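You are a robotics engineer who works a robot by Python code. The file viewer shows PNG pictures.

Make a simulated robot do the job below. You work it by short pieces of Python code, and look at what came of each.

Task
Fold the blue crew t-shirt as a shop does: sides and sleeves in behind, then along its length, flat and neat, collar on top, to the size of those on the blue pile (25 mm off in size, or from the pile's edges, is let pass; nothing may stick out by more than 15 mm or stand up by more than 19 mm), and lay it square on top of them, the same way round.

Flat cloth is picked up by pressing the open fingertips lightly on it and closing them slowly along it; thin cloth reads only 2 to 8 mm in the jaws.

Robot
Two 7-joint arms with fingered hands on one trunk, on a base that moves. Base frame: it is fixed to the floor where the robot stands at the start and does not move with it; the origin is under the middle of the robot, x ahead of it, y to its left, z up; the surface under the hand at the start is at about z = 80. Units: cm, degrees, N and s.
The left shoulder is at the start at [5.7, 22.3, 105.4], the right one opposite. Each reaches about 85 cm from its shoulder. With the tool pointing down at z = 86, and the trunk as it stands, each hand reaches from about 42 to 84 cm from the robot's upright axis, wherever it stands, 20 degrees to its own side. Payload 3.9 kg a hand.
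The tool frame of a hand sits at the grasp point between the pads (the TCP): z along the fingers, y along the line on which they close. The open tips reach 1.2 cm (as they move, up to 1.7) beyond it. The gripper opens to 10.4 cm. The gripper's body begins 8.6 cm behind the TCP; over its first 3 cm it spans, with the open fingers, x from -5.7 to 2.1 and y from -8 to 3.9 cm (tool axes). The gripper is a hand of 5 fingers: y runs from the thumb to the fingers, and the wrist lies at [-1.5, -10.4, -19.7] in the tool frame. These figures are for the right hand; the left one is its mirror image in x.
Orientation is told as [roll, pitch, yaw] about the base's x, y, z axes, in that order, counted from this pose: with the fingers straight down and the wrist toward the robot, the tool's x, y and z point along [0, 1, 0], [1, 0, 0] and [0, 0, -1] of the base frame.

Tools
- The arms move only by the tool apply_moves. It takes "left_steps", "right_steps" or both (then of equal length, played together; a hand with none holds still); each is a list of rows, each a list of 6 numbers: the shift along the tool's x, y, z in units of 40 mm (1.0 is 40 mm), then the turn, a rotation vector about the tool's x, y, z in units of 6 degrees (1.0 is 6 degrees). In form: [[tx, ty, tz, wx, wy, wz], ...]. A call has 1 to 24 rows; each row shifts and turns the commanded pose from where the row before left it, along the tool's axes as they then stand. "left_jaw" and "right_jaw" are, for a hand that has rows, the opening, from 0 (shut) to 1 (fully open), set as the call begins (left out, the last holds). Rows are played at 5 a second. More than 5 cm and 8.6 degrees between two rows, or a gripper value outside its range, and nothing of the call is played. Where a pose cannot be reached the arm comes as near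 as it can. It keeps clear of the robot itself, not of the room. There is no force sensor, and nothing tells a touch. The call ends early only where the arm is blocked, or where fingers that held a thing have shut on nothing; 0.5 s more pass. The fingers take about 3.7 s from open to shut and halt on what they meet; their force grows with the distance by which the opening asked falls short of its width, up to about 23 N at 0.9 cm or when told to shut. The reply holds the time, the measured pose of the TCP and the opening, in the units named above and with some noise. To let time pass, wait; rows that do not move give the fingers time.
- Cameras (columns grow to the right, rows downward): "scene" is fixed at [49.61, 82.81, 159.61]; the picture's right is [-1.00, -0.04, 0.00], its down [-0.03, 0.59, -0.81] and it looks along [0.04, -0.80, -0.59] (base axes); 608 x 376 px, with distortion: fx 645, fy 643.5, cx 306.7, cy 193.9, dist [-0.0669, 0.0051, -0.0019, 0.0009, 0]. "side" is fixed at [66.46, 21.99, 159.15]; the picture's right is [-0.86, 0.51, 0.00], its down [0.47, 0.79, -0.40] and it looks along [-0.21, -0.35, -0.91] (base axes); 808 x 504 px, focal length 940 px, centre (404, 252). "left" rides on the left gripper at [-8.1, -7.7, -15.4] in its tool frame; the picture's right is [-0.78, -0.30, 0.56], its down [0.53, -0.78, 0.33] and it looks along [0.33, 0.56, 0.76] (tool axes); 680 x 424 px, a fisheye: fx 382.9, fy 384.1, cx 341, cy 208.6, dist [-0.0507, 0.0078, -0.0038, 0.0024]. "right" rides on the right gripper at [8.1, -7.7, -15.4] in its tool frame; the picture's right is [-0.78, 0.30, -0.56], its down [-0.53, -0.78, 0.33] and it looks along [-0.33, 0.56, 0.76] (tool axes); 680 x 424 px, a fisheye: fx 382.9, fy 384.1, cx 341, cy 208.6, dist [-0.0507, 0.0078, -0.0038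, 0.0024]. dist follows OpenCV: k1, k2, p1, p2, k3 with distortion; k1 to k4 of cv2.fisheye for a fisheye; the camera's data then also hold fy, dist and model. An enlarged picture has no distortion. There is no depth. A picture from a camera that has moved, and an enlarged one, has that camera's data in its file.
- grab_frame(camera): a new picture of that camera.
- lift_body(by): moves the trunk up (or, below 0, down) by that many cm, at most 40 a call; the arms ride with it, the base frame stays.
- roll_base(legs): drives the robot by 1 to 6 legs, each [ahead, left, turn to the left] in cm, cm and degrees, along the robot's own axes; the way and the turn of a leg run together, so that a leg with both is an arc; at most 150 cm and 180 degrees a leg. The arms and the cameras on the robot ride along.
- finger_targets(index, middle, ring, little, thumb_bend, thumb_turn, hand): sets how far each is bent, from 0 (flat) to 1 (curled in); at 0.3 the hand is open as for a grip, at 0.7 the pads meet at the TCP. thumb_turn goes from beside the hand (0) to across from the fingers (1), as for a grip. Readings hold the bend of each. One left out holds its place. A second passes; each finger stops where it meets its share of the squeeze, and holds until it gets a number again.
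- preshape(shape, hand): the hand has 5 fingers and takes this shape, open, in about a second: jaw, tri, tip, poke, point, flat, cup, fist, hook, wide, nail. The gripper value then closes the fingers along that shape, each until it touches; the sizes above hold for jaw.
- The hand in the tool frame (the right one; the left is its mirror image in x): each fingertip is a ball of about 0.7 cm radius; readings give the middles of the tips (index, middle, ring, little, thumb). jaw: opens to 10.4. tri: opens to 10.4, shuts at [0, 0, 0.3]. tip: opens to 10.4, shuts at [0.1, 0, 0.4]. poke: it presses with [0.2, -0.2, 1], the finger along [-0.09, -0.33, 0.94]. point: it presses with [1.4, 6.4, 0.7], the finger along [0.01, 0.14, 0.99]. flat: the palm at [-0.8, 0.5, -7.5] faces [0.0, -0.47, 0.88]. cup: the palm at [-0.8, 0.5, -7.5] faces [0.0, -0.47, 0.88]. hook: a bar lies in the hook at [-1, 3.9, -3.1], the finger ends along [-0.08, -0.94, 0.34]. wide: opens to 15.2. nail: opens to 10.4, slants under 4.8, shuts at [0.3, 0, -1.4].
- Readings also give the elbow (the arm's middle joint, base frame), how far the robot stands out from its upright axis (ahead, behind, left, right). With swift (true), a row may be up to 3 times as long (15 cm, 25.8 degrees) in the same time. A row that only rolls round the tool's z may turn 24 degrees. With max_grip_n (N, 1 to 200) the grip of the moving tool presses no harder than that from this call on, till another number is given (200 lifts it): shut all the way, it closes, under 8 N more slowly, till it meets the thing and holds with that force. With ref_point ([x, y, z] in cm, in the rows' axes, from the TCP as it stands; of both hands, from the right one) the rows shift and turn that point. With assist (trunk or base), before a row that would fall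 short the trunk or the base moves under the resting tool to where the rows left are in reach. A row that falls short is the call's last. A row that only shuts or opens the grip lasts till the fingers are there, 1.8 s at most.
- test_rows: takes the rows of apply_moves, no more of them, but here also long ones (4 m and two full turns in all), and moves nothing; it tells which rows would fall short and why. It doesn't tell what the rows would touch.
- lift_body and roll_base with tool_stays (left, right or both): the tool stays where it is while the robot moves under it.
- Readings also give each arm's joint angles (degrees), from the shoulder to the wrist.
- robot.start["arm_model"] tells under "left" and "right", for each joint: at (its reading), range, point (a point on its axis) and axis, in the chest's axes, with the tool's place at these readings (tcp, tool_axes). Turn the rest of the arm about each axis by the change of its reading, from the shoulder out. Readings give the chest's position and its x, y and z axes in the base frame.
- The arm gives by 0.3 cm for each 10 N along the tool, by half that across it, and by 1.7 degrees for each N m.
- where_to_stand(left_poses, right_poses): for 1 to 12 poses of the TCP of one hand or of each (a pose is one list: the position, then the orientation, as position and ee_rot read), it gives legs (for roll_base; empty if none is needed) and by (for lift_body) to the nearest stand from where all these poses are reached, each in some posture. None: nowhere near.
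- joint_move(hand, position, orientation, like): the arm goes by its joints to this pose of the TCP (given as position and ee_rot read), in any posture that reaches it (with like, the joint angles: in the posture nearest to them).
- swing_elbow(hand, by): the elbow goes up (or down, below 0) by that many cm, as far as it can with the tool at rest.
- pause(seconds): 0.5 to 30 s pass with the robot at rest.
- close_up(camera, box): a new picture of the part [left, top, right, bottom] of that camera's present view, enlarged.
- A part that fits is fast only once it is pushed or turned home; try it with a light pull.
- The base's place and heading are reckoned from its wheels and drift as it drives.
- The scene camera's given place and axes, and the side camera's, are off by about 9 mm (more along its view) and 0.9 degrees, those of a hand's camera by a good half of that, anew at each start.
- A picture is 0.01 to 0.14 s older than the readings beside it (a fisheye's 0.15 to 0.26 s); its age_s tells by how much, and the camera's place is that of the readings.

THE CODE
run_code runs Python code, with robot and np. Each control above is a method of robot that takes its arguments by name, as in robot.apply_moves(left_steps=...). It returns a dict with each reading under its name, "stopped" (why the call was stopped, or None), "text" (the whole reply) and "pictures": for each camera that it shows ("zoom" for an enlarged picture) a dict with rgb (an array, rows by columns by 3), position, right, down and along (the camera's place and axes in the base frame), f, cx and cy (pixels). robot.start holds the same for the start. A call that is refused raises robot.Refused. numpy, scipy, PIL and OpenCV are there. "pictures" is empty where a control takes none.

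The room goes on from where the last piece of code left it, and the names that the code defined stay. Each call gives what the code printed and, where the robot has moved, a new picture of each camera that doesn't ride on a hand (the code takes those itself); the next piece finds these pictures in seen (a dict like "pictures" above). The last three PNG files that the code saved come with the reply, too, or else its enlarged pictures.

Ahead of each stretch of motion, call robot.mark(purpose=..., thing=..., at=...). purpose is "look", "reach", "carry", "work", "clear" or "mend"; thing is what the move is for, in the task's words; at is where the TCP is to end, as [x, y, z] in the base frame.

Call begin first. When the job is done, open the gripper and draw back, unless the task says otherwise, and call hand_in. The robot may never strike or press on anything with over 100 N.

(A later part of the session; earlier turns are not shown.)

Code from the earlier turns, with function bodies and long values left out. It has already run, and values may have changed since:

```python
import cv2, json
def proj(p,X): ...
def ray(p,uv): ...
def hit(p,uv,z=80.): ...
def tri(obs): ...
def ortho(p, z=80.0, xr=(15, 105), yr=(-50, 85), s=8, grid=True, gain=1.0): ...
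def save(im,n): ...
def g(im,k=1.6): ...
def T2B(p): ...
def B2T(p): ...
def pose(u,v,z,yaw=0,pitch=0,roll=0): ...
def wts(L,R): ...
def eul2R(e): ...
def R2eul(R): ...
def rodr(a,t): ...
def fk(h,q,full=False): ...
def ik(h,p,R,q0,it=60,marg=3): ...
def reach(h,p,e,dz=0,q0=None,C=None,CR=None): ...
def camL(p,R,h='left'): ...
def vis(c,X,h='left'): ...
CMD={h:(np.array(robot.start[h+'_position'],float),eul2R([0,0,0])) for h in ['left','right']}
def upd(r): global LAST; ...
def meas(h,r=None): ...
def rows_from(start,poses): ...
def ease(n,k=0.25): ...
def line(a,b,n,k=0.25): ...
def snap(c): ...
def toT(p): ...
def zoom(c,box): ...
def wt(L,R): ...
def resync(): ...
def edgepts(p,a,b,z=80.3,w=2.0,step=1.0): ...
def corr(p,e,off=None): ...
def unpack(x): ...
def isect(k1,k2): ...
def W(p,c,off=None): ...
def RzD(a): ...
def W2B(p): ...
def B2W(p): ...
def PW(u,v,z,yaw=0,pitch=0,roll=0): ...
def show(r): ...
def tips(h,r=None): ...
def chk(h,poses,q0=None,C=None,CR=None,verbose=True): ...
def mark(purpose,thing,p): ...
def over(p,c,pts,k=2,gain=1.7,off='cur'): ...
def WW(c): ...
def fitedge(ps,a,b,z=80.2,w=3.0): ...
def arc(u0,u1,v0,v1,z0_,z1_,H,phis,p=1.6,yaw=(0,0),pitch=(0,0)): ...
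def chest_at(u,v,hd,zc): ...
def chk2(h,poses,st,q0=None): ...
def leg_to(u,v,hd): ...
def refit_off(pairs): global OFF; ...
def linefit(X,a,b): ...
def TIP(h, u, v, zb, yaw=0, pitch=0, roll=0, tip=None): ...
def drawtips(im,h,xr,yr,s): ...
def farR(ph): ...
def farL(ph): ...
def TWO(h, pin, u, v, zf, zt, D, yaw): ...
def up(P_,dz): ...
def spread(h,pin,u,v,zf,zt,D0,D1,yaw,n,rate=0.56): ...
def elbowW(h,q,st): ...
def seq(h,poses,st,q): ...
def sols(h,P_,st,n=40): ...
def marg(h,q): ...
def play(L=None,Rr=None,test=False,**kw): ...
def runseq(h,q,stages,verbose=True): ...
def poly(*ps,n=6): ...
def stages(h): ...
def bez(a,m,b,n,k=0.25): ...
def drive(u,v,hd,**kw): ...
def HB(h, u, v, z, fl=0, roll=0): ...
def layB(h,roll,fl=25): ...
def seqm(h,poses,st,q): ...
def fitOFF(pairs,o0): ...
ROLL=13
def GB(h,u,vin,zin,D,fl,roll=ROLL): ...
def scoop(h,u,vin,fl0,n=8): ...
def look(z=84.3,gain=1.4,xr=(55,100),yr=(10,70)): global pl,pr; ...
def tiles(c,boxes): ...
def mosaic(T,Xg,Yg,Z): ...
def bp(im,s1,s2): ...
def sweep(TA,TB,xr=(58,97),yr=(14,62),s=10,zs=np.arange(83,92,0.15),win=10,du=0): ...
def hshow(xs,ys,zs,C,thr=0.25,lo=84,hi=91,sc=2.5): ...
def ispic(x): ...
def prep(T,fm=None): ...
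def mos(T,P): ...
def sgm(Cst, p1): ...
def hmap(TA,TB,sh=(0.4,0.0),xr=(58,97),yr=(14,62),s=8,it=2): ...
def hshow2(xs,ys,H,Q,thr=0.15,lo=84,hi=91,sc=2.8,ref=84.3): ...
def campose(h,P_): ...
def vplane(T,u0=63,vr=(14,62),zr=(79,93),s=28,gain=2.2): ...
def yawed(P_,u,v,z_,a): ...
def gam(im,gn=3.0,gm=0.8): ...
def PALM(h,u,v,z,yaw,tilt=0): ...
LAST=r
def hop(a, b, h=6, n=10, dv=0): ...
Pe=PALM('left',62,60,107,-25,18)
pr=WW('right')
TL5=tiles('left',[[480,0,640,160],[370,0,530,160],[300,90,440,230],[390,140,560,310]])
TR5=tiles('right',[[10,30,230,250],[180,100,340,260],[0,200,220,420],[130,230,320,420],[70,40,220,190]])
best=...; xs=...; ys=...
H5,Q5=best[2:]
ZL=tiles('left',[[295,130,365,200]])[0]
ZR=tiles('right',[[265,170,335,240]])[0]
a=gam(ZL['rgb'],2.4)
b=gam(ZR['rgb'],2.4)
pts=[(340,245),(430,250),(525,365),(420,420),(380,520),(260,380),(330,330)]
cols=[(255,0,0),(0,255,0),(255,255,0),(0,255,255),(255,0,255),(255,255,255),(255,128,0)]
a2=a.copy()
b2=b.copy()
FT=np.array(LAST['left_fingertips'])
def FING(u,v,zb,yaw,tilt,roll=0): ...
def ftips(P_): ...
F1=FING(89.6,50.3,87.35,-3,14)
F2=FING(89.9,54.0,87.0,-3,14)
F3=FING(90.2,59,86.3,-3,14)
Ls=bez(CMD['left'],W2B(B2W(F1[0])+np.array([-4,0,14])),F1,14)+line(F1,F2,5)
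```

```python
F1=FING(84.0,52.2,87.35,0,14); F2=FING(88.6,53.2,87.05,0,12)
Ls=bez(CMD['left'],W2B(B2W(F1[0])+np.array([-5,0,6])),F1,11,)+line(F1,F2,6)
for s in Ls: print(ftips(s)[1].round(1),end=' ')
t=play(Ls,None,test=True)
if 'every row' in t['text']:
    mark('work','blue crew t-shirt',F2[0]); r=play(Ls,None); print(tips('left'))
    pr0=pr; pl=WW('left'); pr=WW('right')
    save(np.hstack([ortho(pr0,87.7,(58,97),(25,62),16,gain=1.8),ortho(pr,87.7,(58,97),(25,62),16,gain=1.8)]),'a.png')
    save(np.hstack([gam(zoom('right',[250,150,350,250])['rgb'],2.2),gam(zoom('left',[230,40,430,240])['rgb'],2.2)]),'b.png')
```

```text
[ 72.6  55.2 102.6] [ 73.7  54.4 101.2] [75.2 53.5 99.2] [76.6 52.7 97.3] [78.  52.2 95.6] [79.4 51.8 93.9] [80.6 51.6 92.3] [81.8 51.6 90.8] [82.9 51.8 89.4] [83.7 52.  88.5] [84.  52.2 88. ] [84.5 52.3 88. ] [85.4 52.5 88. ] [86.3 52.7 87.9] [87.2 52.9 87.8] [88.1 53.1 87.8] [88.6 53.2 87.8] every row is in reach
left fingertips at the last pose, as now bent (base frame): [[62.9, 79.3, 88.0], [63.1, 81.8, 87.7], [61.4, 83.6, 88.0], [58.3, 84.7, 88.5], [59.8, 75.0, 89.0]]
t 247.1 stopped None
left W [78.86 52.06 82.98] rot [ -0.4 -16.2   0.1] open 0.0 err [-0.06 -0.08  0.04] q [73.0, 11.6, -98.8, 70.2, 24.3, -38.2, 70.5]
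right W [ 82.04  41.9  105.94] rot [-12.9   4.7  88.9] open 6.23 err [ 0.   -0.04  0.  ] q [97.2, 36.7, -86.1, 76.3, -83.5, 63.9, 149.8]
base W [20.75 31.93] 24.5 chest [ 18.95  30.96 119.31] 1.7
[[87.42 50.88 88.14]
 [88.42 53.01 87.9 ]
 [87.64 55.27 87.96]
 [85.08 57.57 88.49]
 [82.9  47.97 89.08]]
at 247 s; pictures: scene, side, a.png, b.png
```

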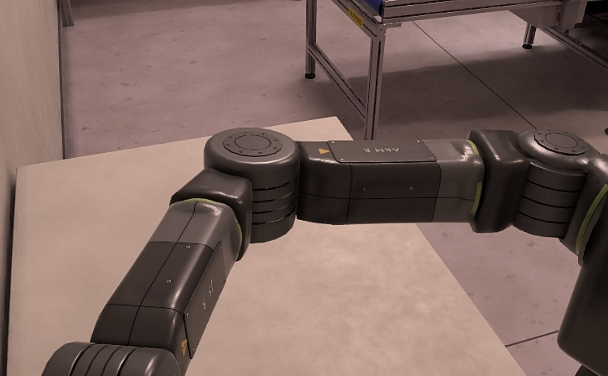

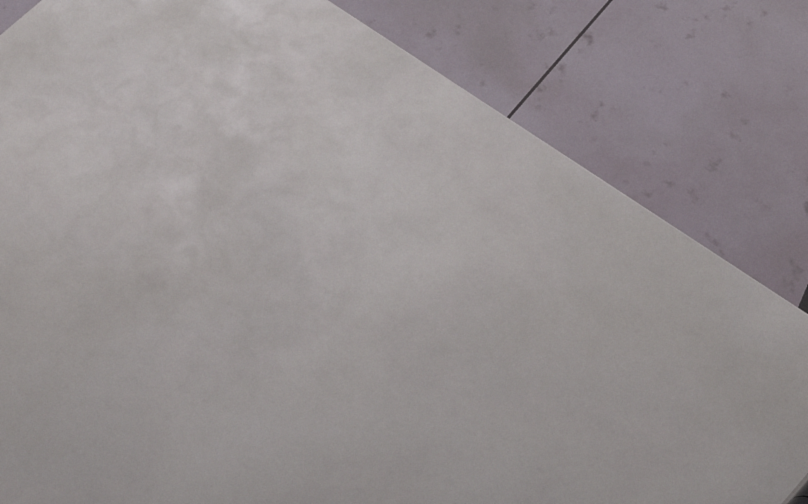

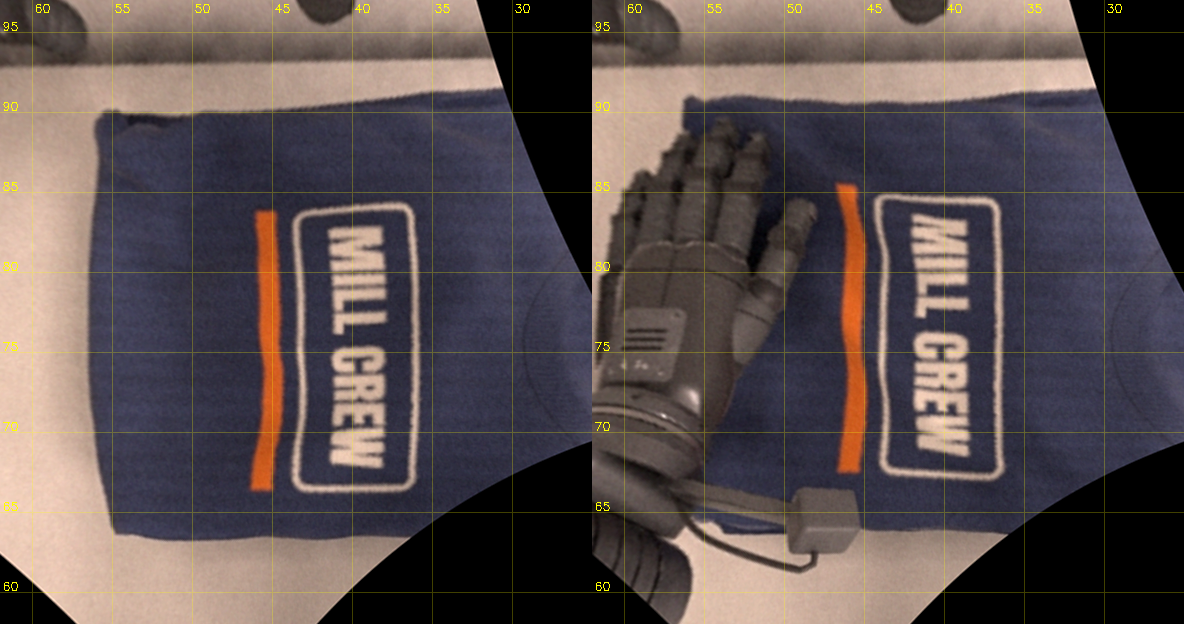

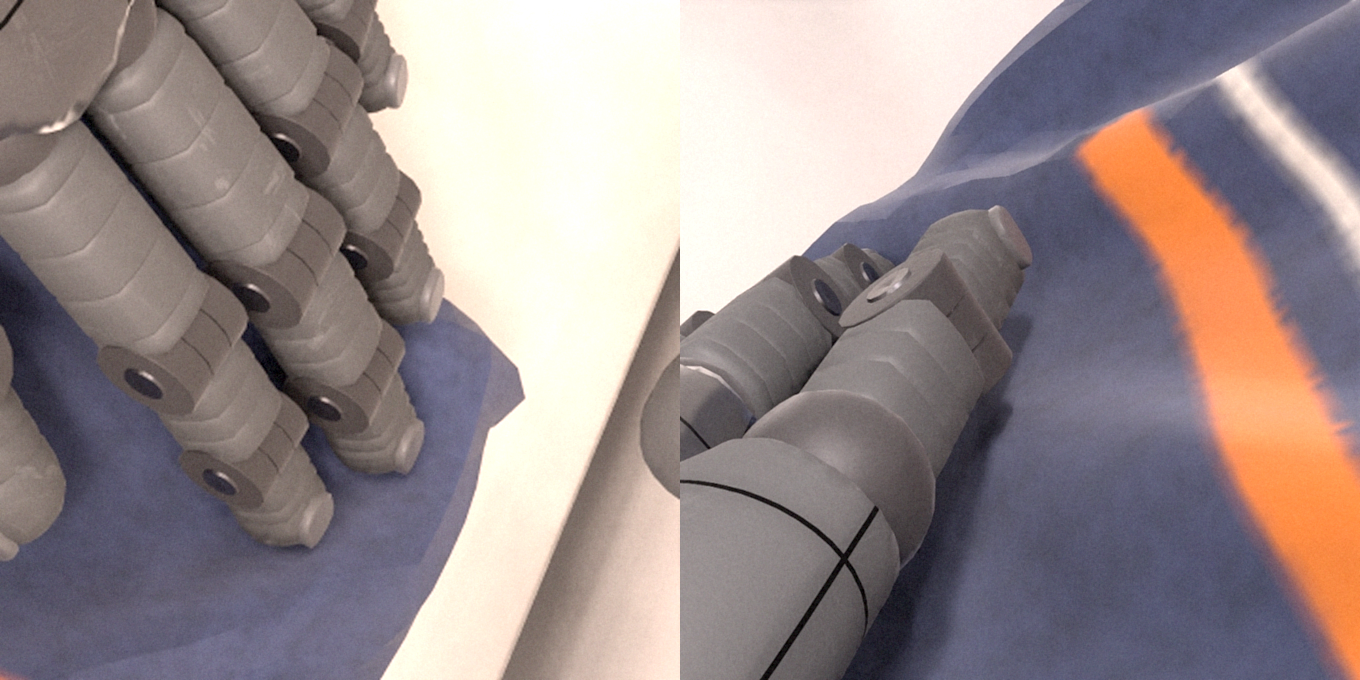

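```python
A4=PALM('left',81.3,52.0,87.65,-3,1); A5=PALM('left',81.0,42.5,87.8,-3,1)
S4=hop(F2,A4,3.6,8)+[A4]; S5=hop(A4,A5,5,10)+[A5]
mark('work','blue crew t-shirt',A4[0]); r=play(S4,None)
mark('work','blue crew t-shirt',A5[0]); r=play(S5,None)
Ls=bez(A5,W2B(B2W(A5[0])+np.array([-2,4,10])),Pe,13)
print([ftips(s)[1].round(0).tolist() for s in Ls])
mark('clear','blue crew t-shirt',Pe[0]); r=play(Ls,None)
pl=WW('left'); pr=WW('right')
save(np.vstack([cv2.resize(g(pl['rgb'],1.5),None,fx=1.6,fy=1.6),cv2.resize(g(pr['rgb'],1.5),None,fx=1.6,fy=1.6)]),'a.png')
def measure():
    global TL5,TR5,H5,Q5,xs,ys
    TL5=tiles('left',[[480,0,640,160],[370,0,530,160],[300,90,440,230],[390,140,560,310]])
    TR5=tiles('right',[[10,30,230,250],[180,100,340,260],[0,200,220,420],[130,230,320,420],[70,40,220,190]])
    save(np.vstack([np.hstack([g(t['rgb'],2.2) for t in TL5[:2]]),np.hstack([g(t['rgb'],2.2) for t in TL5[2:]])]),'c.png')
    best=None
    for sh in [(0.2,0.2),(0.3,0.3),(0.4,0.4)]:
        xs,ys,H_,Q_=hmap(TL5,TR5,sh=sh,it=2); q=Q_[64:250,56:300].mean(); print(sh,q)
        if best is None or q>best[0]: best=(q,sh,H_,Q_)
    H5,Q5=best[2:]
    save(hshow2(xs,ys,H5,Q5,ref=85.7),'b.png')
measure()
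```

```text
t 249.2 stopped None
left W [84.2  50.93 80.83] rot [ -0.2 -27.   -2.9] open 0.0 err [-0.02 -0.12  0.08] q [64.3, 3.4, -91.4, 51.3, 1.5, -23.4, 77.9]
right W [ 82.04  41.88 105.96] rot [-13.    4.7  88.9] open 6.23 err [ 0.01 -0.07  0.02] q [97.1, 36.7, -86.1, 76.3, -83.6, 63.8, 149.9]
base W [20.75 31.93] 24.5 chest [ 18.95  30.93 119.38] 1.6
t 252.0 stopped None
left W [83.89 41.45 80.98] rot [ -0.2 -27.1  -2.9] open 9.61 err [-0.03 -0.1   0.08] q [63.2, -6.5, -93.7, 49.7, -1.7, -31.6, 82.5]
right W [ 82.06  41.89 105.94] rot [-12.9   4.7  88.9] open 6.23 err [ 0.02 -0.05  0.  ] q [97.1, 36.6, -86.1, 76.2, -83.6, 63.8, 149.9]
base W [20.75 31.93] 24.5 chest [ 18.96  30.9  119.4 ] 1.6
[[92.0, 42.0, 88.0], [92.0, 43.0, 89.0], [92.0, 43.0, 90.0], [91.0, 44.0, 92.0], [89.0, 45.0, 94.0], [88.0, 46.0, 95.0], [86.0, 47.0, 97.0], [84.0, 49.0, 98.0], [81.0, 50.0, 99.0], [78.0, 52.0, 101.0], [75.0, 54.0, 102.0], [73.0, 55.0, 103.0], [72.0, 56.0, 103.0]]
t 255.4 stopped None
left W [62.3  58.99 99.48] rot [ -0.3 -10.6 -24.7] open 0.0 err [-0.11  0.06 -0.05] q [104.2, 45.5, -110.5, 110.1, 75.4, -30.9, 25.9]
right W [ 82.02  42.   105.95] rot [-13.    4.7  88.9] open 6.23 err [-0.02  0.06  0.01] q [97.2, 36.7, -86.4, 76.1, -83.3, 63.6, 149.7]
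base W [20.75 31.93] 24.5 chest [ 18.85  31.05 119.42] 1.6
(0.2, 0.2) 0.4950817
(0.3, 0.3) 0.5892992
(0.4, 0.4) 0.5795901
at 255 s; pictures: scene, side, a.png, c.png, b.png
```

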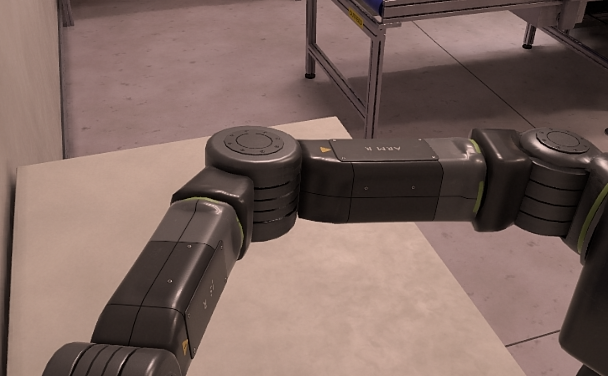

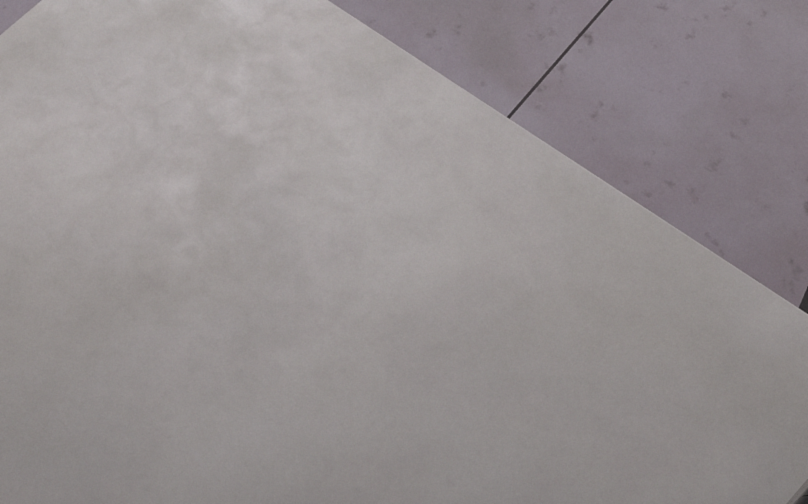

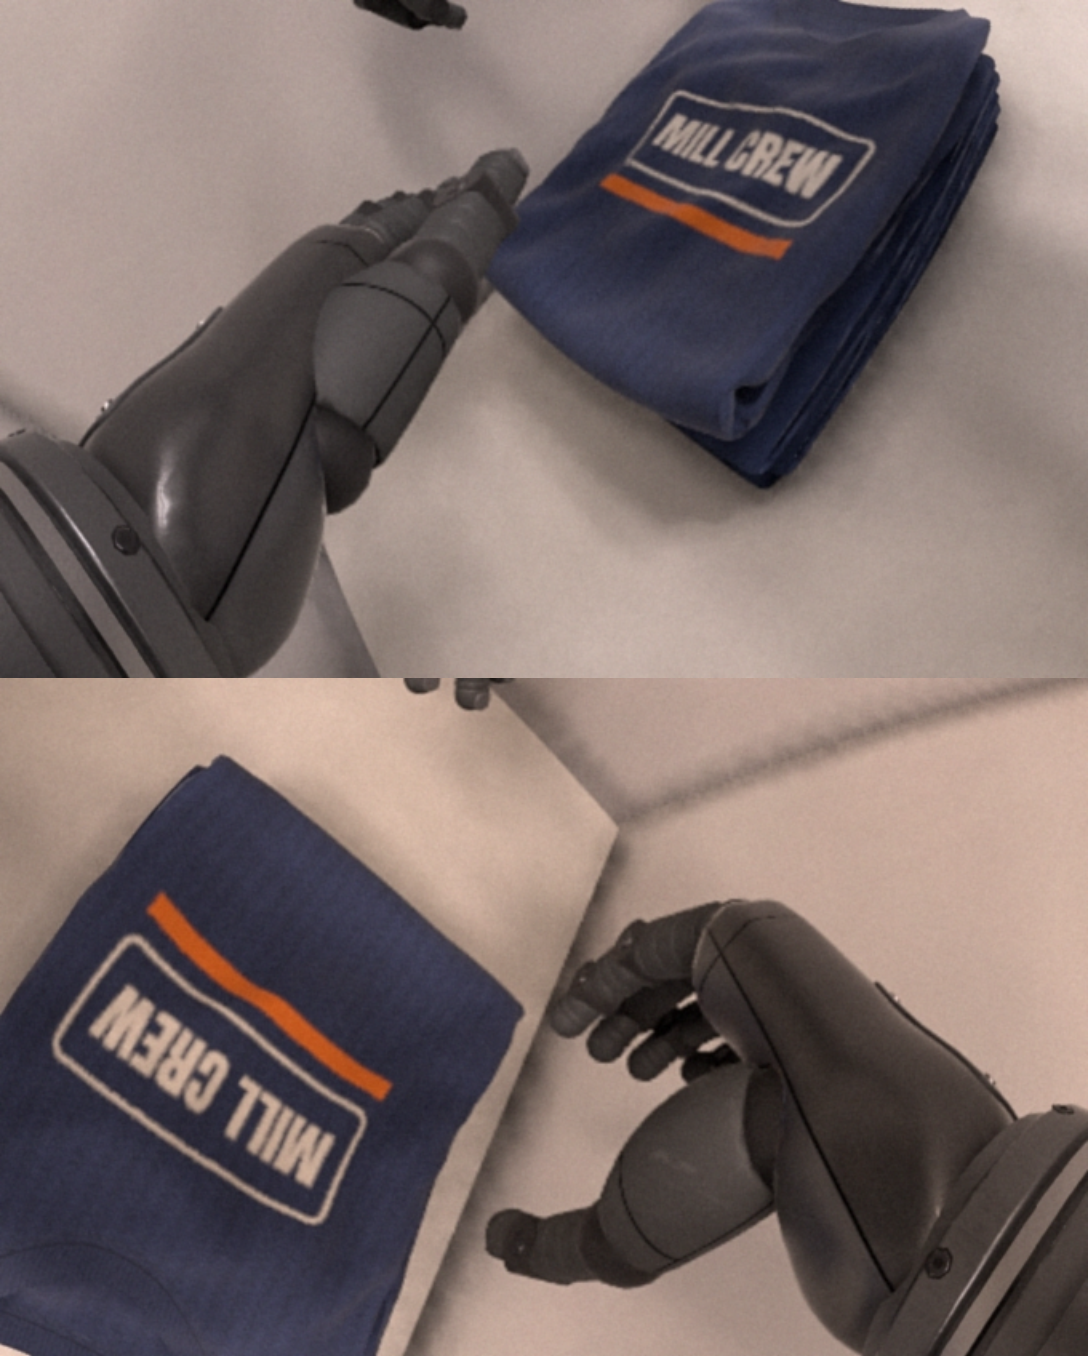

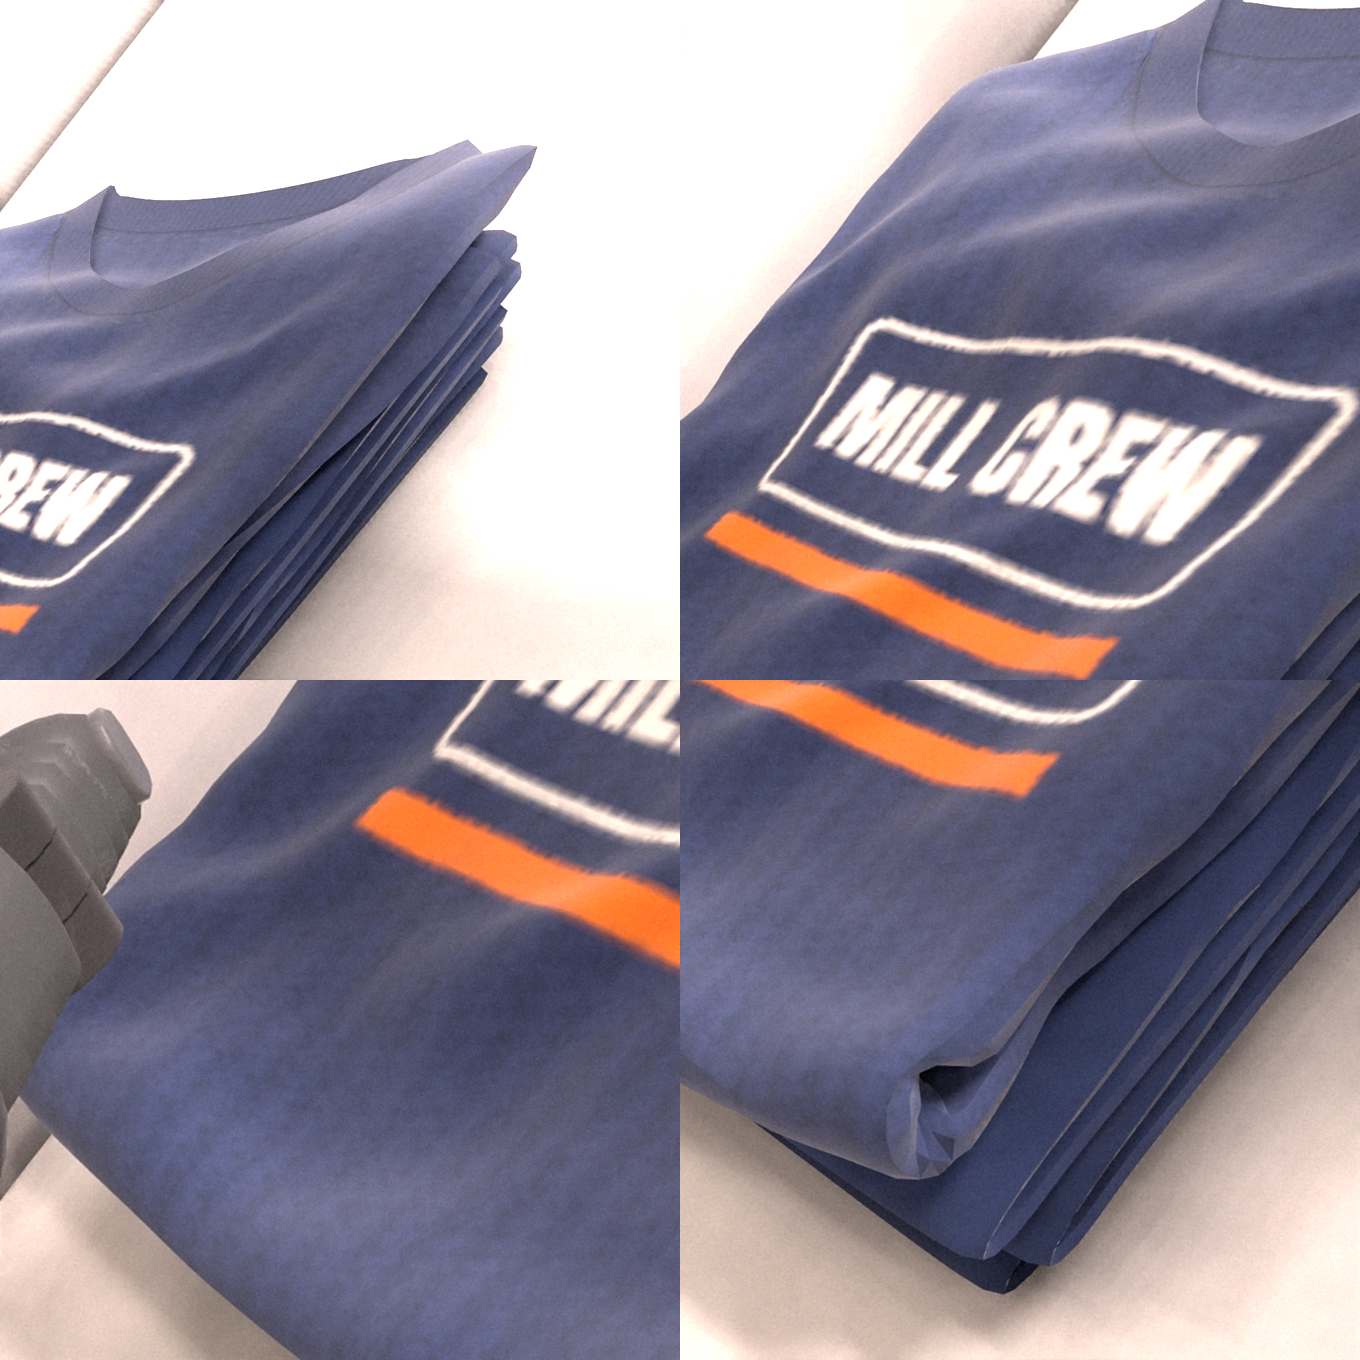

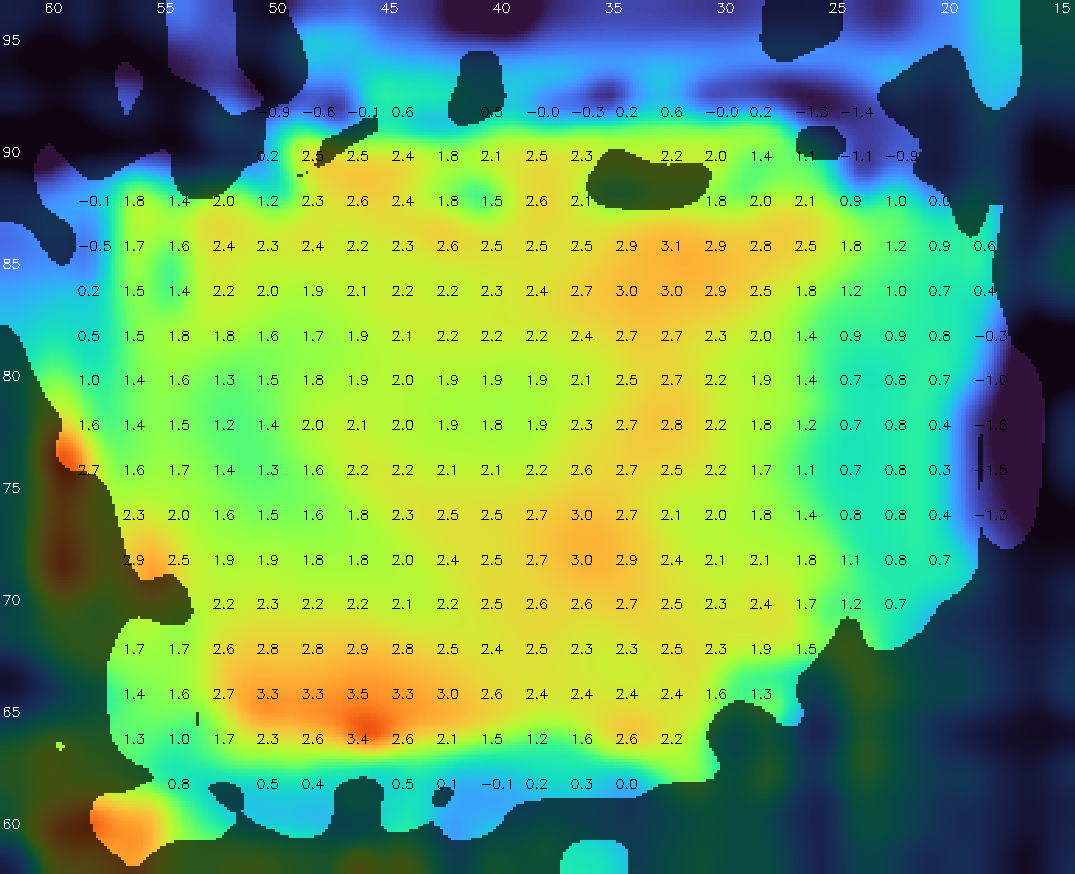

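```python
G1=FING(67.4,43.2,86.65,-72,1)
print(ftips(G1).round(1).tolist(), B2W(G1[0]+G1[1]@np.array([0.8,0.5,-7.5])),campose('left',G1))
Ls=bez(CMD['left'],W2B(B2W(G1[0])+np.array([3.5,0,11])),G1,14)+[G1]
Rv=HB('right',73,33,111,fl=5,roll=ROLL); print(campose('right',Rv))
Rs=line(CMD['right'],Rv,15)
print([ftips(s)[1].round(1).tolist() for s in Ls])
t=play(Ls,Rs,test=True); chk('left',Ls); 
```

```text
[[64.9, 43.6, 87.5], [67.4, 43.2, 87.4], [69.2, 44.9, 87.3], [70.5, 47.9, 87.4], [60.7, 47.1, 87.5]] [63.58 54.11 87.68] (array([51.75, 61.72, 90.98]), array([ 0.57, -0.7 , -0.42]))
(array([ 61.51,  26.67, 124.78]), array([ 0.5 ,  0.49, -0.71]))
[[72.2, 55.0, 103.0], [72.4, 53.9, 102.3], [72.7, 52.4, 101.3], [72.9, 50.7, 100.1], [72.9, 49.2, 98.8], [72.7, 47.9, 97.5], [72.3, 46.7, 96.2], [71.8, 45.7, 94.8], [71.2, 44.9, 93.3], [70.4, 44.2, 91.8], [69.4, 43.7, 90.2], [68.5, 43.4, 88.8], [67.8, 43.2, 87.8], [67.4, 43.2, 87.4], [67.4, 43.2, 87.4]]
every row is in reach
left fingertips at the last pose, as now bent (base frame): [[44.5, 64.3, 86.9], [46.9, 64.8, 87.4], [48.0, 67.0, 87.3], [48.2, 70.3, 87.4], [39.4, 66.0, 87.5]]
right fingertips at the last pose, as now bent (base frame): [[54.1, 60.8, 110.1], [55.7, 61.4, 110.5], [57.1, 62.0, 111.3], [58.1, 62.7, 112.8], [57.3, 53.7, 111.0]]
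left [np.float64(0.0), np.float64(0.0), np.float64(0.0), np.float64(0.0), np.float64(0.0), np.float64(0.0), np.float64(0.0), np.float64(0.0), np.float64(0.0), np.float64(0.0), np.float64(0.0), np.float64(0.0), np.float64(0.0), np.float64(0.0), np.float64(0.0)] [ 57.  26. -78.  65. 132. -54. -91.]
at 255 s; pictures: scene, side
```

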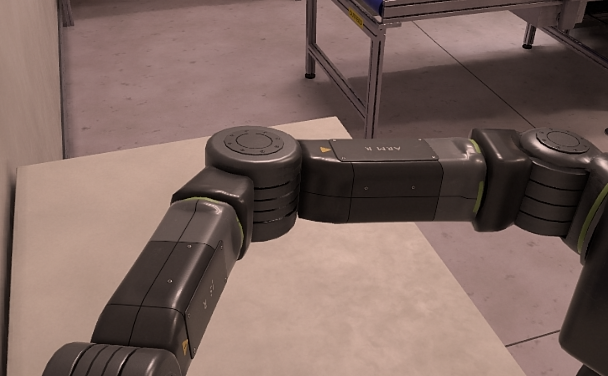

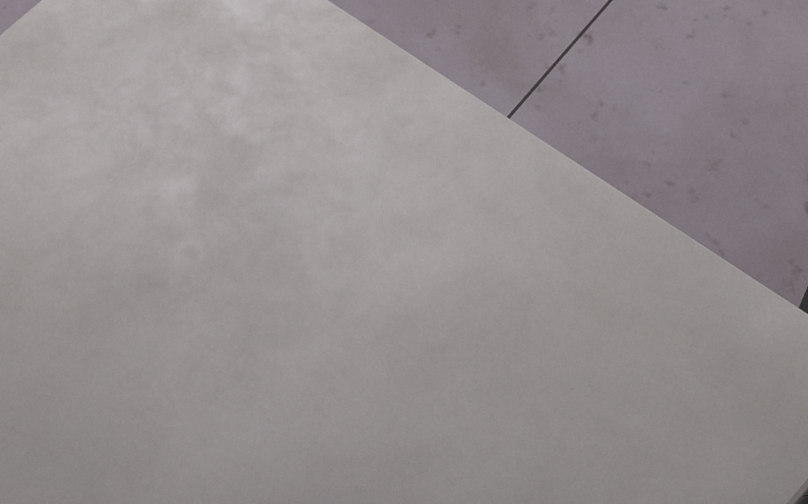

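```python
Rv=HB('right',73,30,112,fl=5,roll=ROLL); Rs=line(CMD['right'],Rv,15)
mark('work','blue crew t-shirt',G1[0]); r=play(Ls,Rs); print(tips('left'))
Pf=PALM('left',56,55,110,-32,18); print(campose('left',Pf))
Ls2=bez(G1,G1[0]+np.array([0,0,15]),Pf,12)
mark('clear','blue crew t-shirt',Pf[0]); r=play(Ls2,None)
pl=WW('left'); pr=WW('right')
save(np.vstack([cv2.resize(g(pl['rgb'],1.5),None,fx=1.6,fy=1.6),cv2.resize(g(pr['rgb'],1.5),None,fx=1.6,fy=1.6)]),'a.png')
CN4=np.array([[63,55,87],[63,20,87],[91,55,87],[91,20,87]]); print(proj(pl,CN4),proj(pr,CN4))
```

```text
t 259.0 stopped None
left W [63.7  50.94 80.82] rot [ -0.2 -27.4 -71.6] open 0.0 err [-0.04 -0.09  0.04] q [56.2, 26.0, -75.5, 65.8, 130.5, -53.9, -89.7]
right W [ 72.99  29.95 112.05] rot [-12.9   4.7  88.9] open 6.23 err [-0.01 -0.05  0.05] q [106.1, 60.3, -84.2, 105.5, -78.5, 71.2, 157.9]
base W [20.75 31.93] 24.5 chest [ 18.88  30.93 119.32] 1.6
[[64.89 43.4  87.73]
 [67.45 43.15 87.54]
 [69.25 44.66 87.56]
 [70.5  47.86 87.57]
 [60.77 47.04 87.53]]
(array([ 43.26,  52.46, 116.34]), array([ 0.76, -0.08, -0.65]))
t 262.1 stopped None
left W [ 56.18  53.88 102.55] rot [  0.1 -10.4 -31.7] open 9.61 err [-0.09 -0.    0.02] q [107.4, 48.9, -106.8, 123.8, 74.8, -36.2, 29.0]
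right W [ 72.96  30.01 112.03] rot [-13.4   4.8  88.9] open 6.23 err [-0.04  0.01  0.03] q [106.0, 60.3, -84.2, 105.7, -79.0, 71.1, 158.0]
base W [20.75 31.93] 24.5 chest [ 18.79  30.96 119.31] 1.6
[[391.19 311.9 ]
 [546.27  43.56]
 [263.62 212.2 ]
 [391.02  36.19]] [[223.68  56.12]
 [ 53.95 305.07]
 [360.69 188.82]
 [266.56 414.13]]
at 262 s; pictures: scene, side, a.png
```

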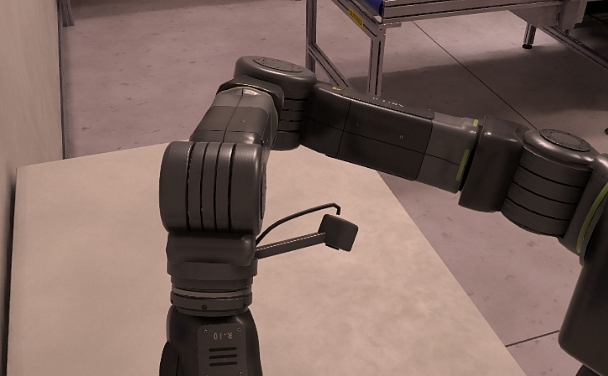

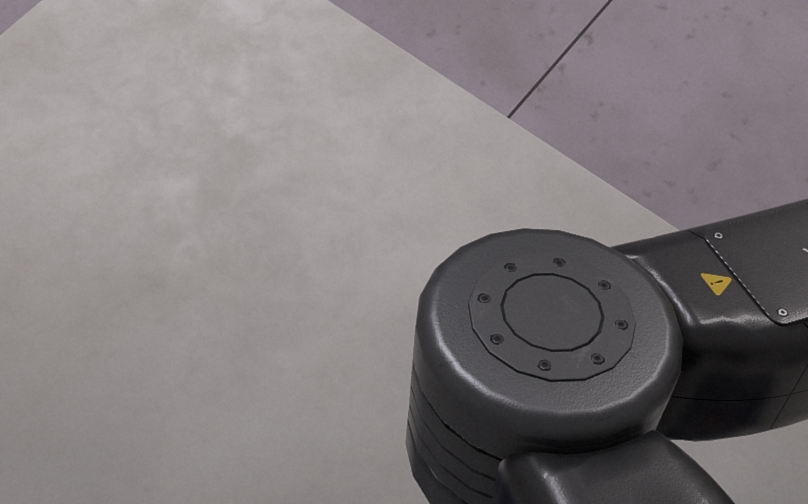

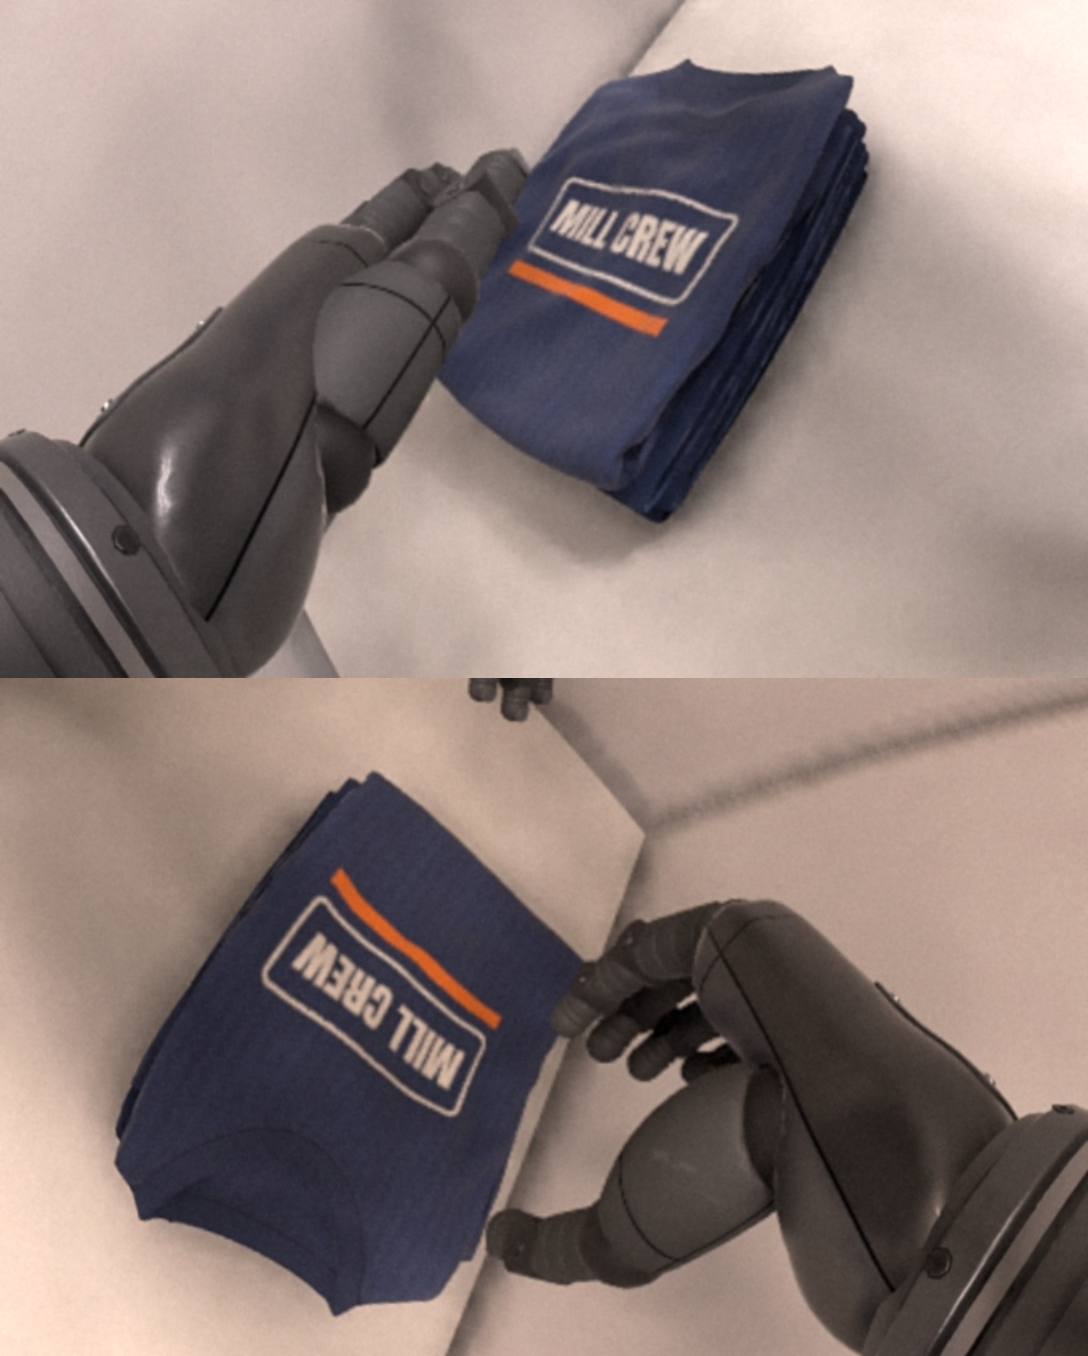

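```python
TL6=tiles('left',[[430,20,560,150],[330,20,470,160],[270,140,420,290],[340,190,490,340],[380,110,520,250]])
TR6=tiles('right',[[140,40,300,200],[240,100,380,240],[50,180,220,350],[150,240,330,420],[60,280,190,410],[220,190,350,320]])
def omos(T,z,xr=(58,97),yr=(14,62),s=24,gain=2.2):
    xs_=np.arange(xr[1],xr[0],-1/s); ys_=np.arange(yr[1],yr[0],-1/s); Xg,Yg=np.meshgrid(xs_,ys_,indexing='ij')
    P_=np.stack([Xg,Yg,np.full_like(Xg,z)],-1); acc=np.zeros(Xg.shape+(3,),np.float32); ws=np.zeros(Xg.shape,np.float32)
    for t in T:
        uv=proj(t,P_).astype(np.float32); h,w=t['rgb'].shape[:2]
        wt=np.clip(np.minimum(np.minimum(uv[...,0],w-1-uv[...,0]),np.minimum(uv[...,1],h-1-uv[...,1]))/40,0,1)
        acc+=wt[...,None]*cv2.remap(np.ascontiguousarray(t['rgb']),uv[...,0],uv[...,1],cv2.INTER_LINEAR); ws+=wt
    im=np.clip(acc/np.maximum(ws,1e-6)[...,None]*gain,0,255).astype(np.uint8)
    for x in range(60,96,5):
        cv2.putText(im,str(x),(2,int((xr[1]-x)*s)),0,0.5,(255,0,0),1)
        for y in range(15,61,5): cv2.drawMarker(im,(int((yr[1]-y)*s),int((xr[1]-x)*s)),(255,0,0),cv2.MARKER_CROSS,7,1)
    for y in range(15,61,5): cv2.putText(im,str(y),(int((yr[1]-y)*s),12),0,0.5,(255,0,0),1)
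    return im
save(omos(TR6,87),'a.png')
best=None
for sh in [(0,0),(0.2,0.2),(0.4,0.4),(0.6,0.5)]:
    xs,ys,H_,Q_=hmap(TL6,TR6,sh=sh,it=2); q=Q_[64:250,56:300].mean(); print(sh,q)
    if best is None or q>best[0]: best=(q,sh,H_,Q_)
H6,Q6=best[2:]
save(hshow2(xs,ys,H6,Q6,ref=85.7),'b.png')
save(gam(vplane(TL6,u0=63.5,gain=1.0),2.4),'c.png')
```

```text
(0, 0) 0.53170335
(0.2, 0.2) 0.56363356
(0.4, 0.4) 0.4118525
(0.6, 0.5) 0.38757455
at 262 s; pictures: a.png, b.png, c.png
```

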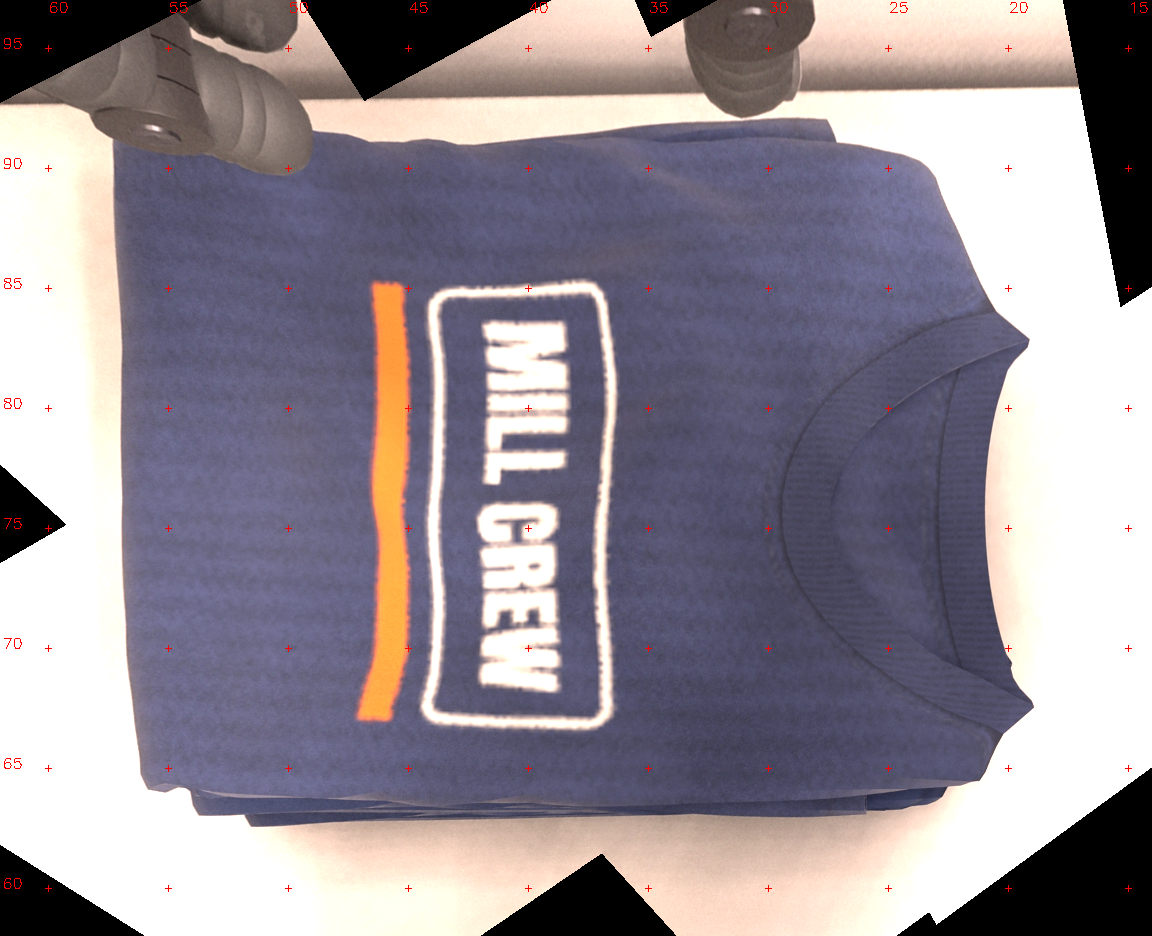

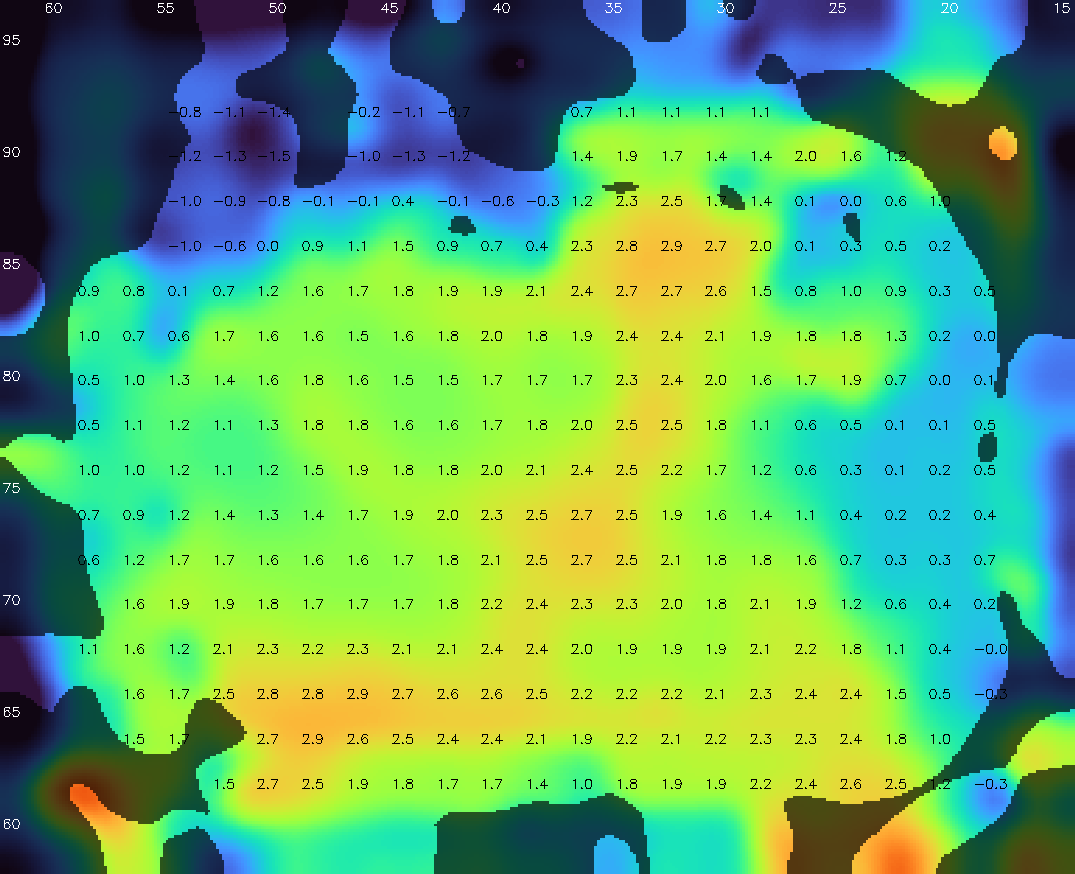

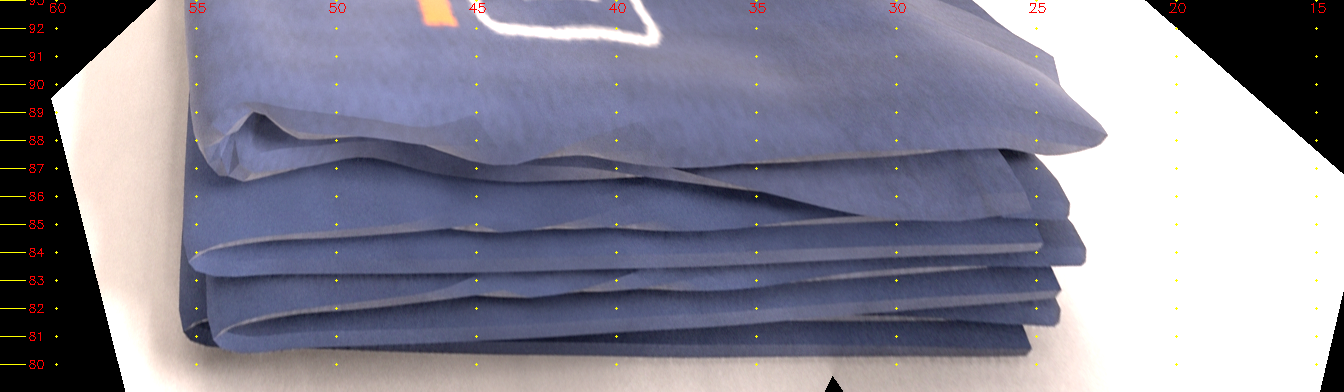

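```python
ZF=tiles('right',[[260,300,340,380]])[0]
a=omos([ZF],86.3,(84,97),(19,42),36); b=omos(TR5,86.3,(84,97),(19,42),36); c=omos(TL6,86.3,(84,97),(19,42),36)
save(np.vstack([a,b,c]),'a.png')
save(np.hstack([gam(ZF['rgb'],2.2),gam(TR5[2]['rgb'],2.2)]),'b.png')
print(ZF['position'],TR5[2]['position'],TL6[0]['position'])
```

```text
[ 61.21  23.8  125.79] [ 70.36  35.78 119.78] [ 42.91  52.24 116.3 ]
at 262 s; pictures: a.png, b.png
```

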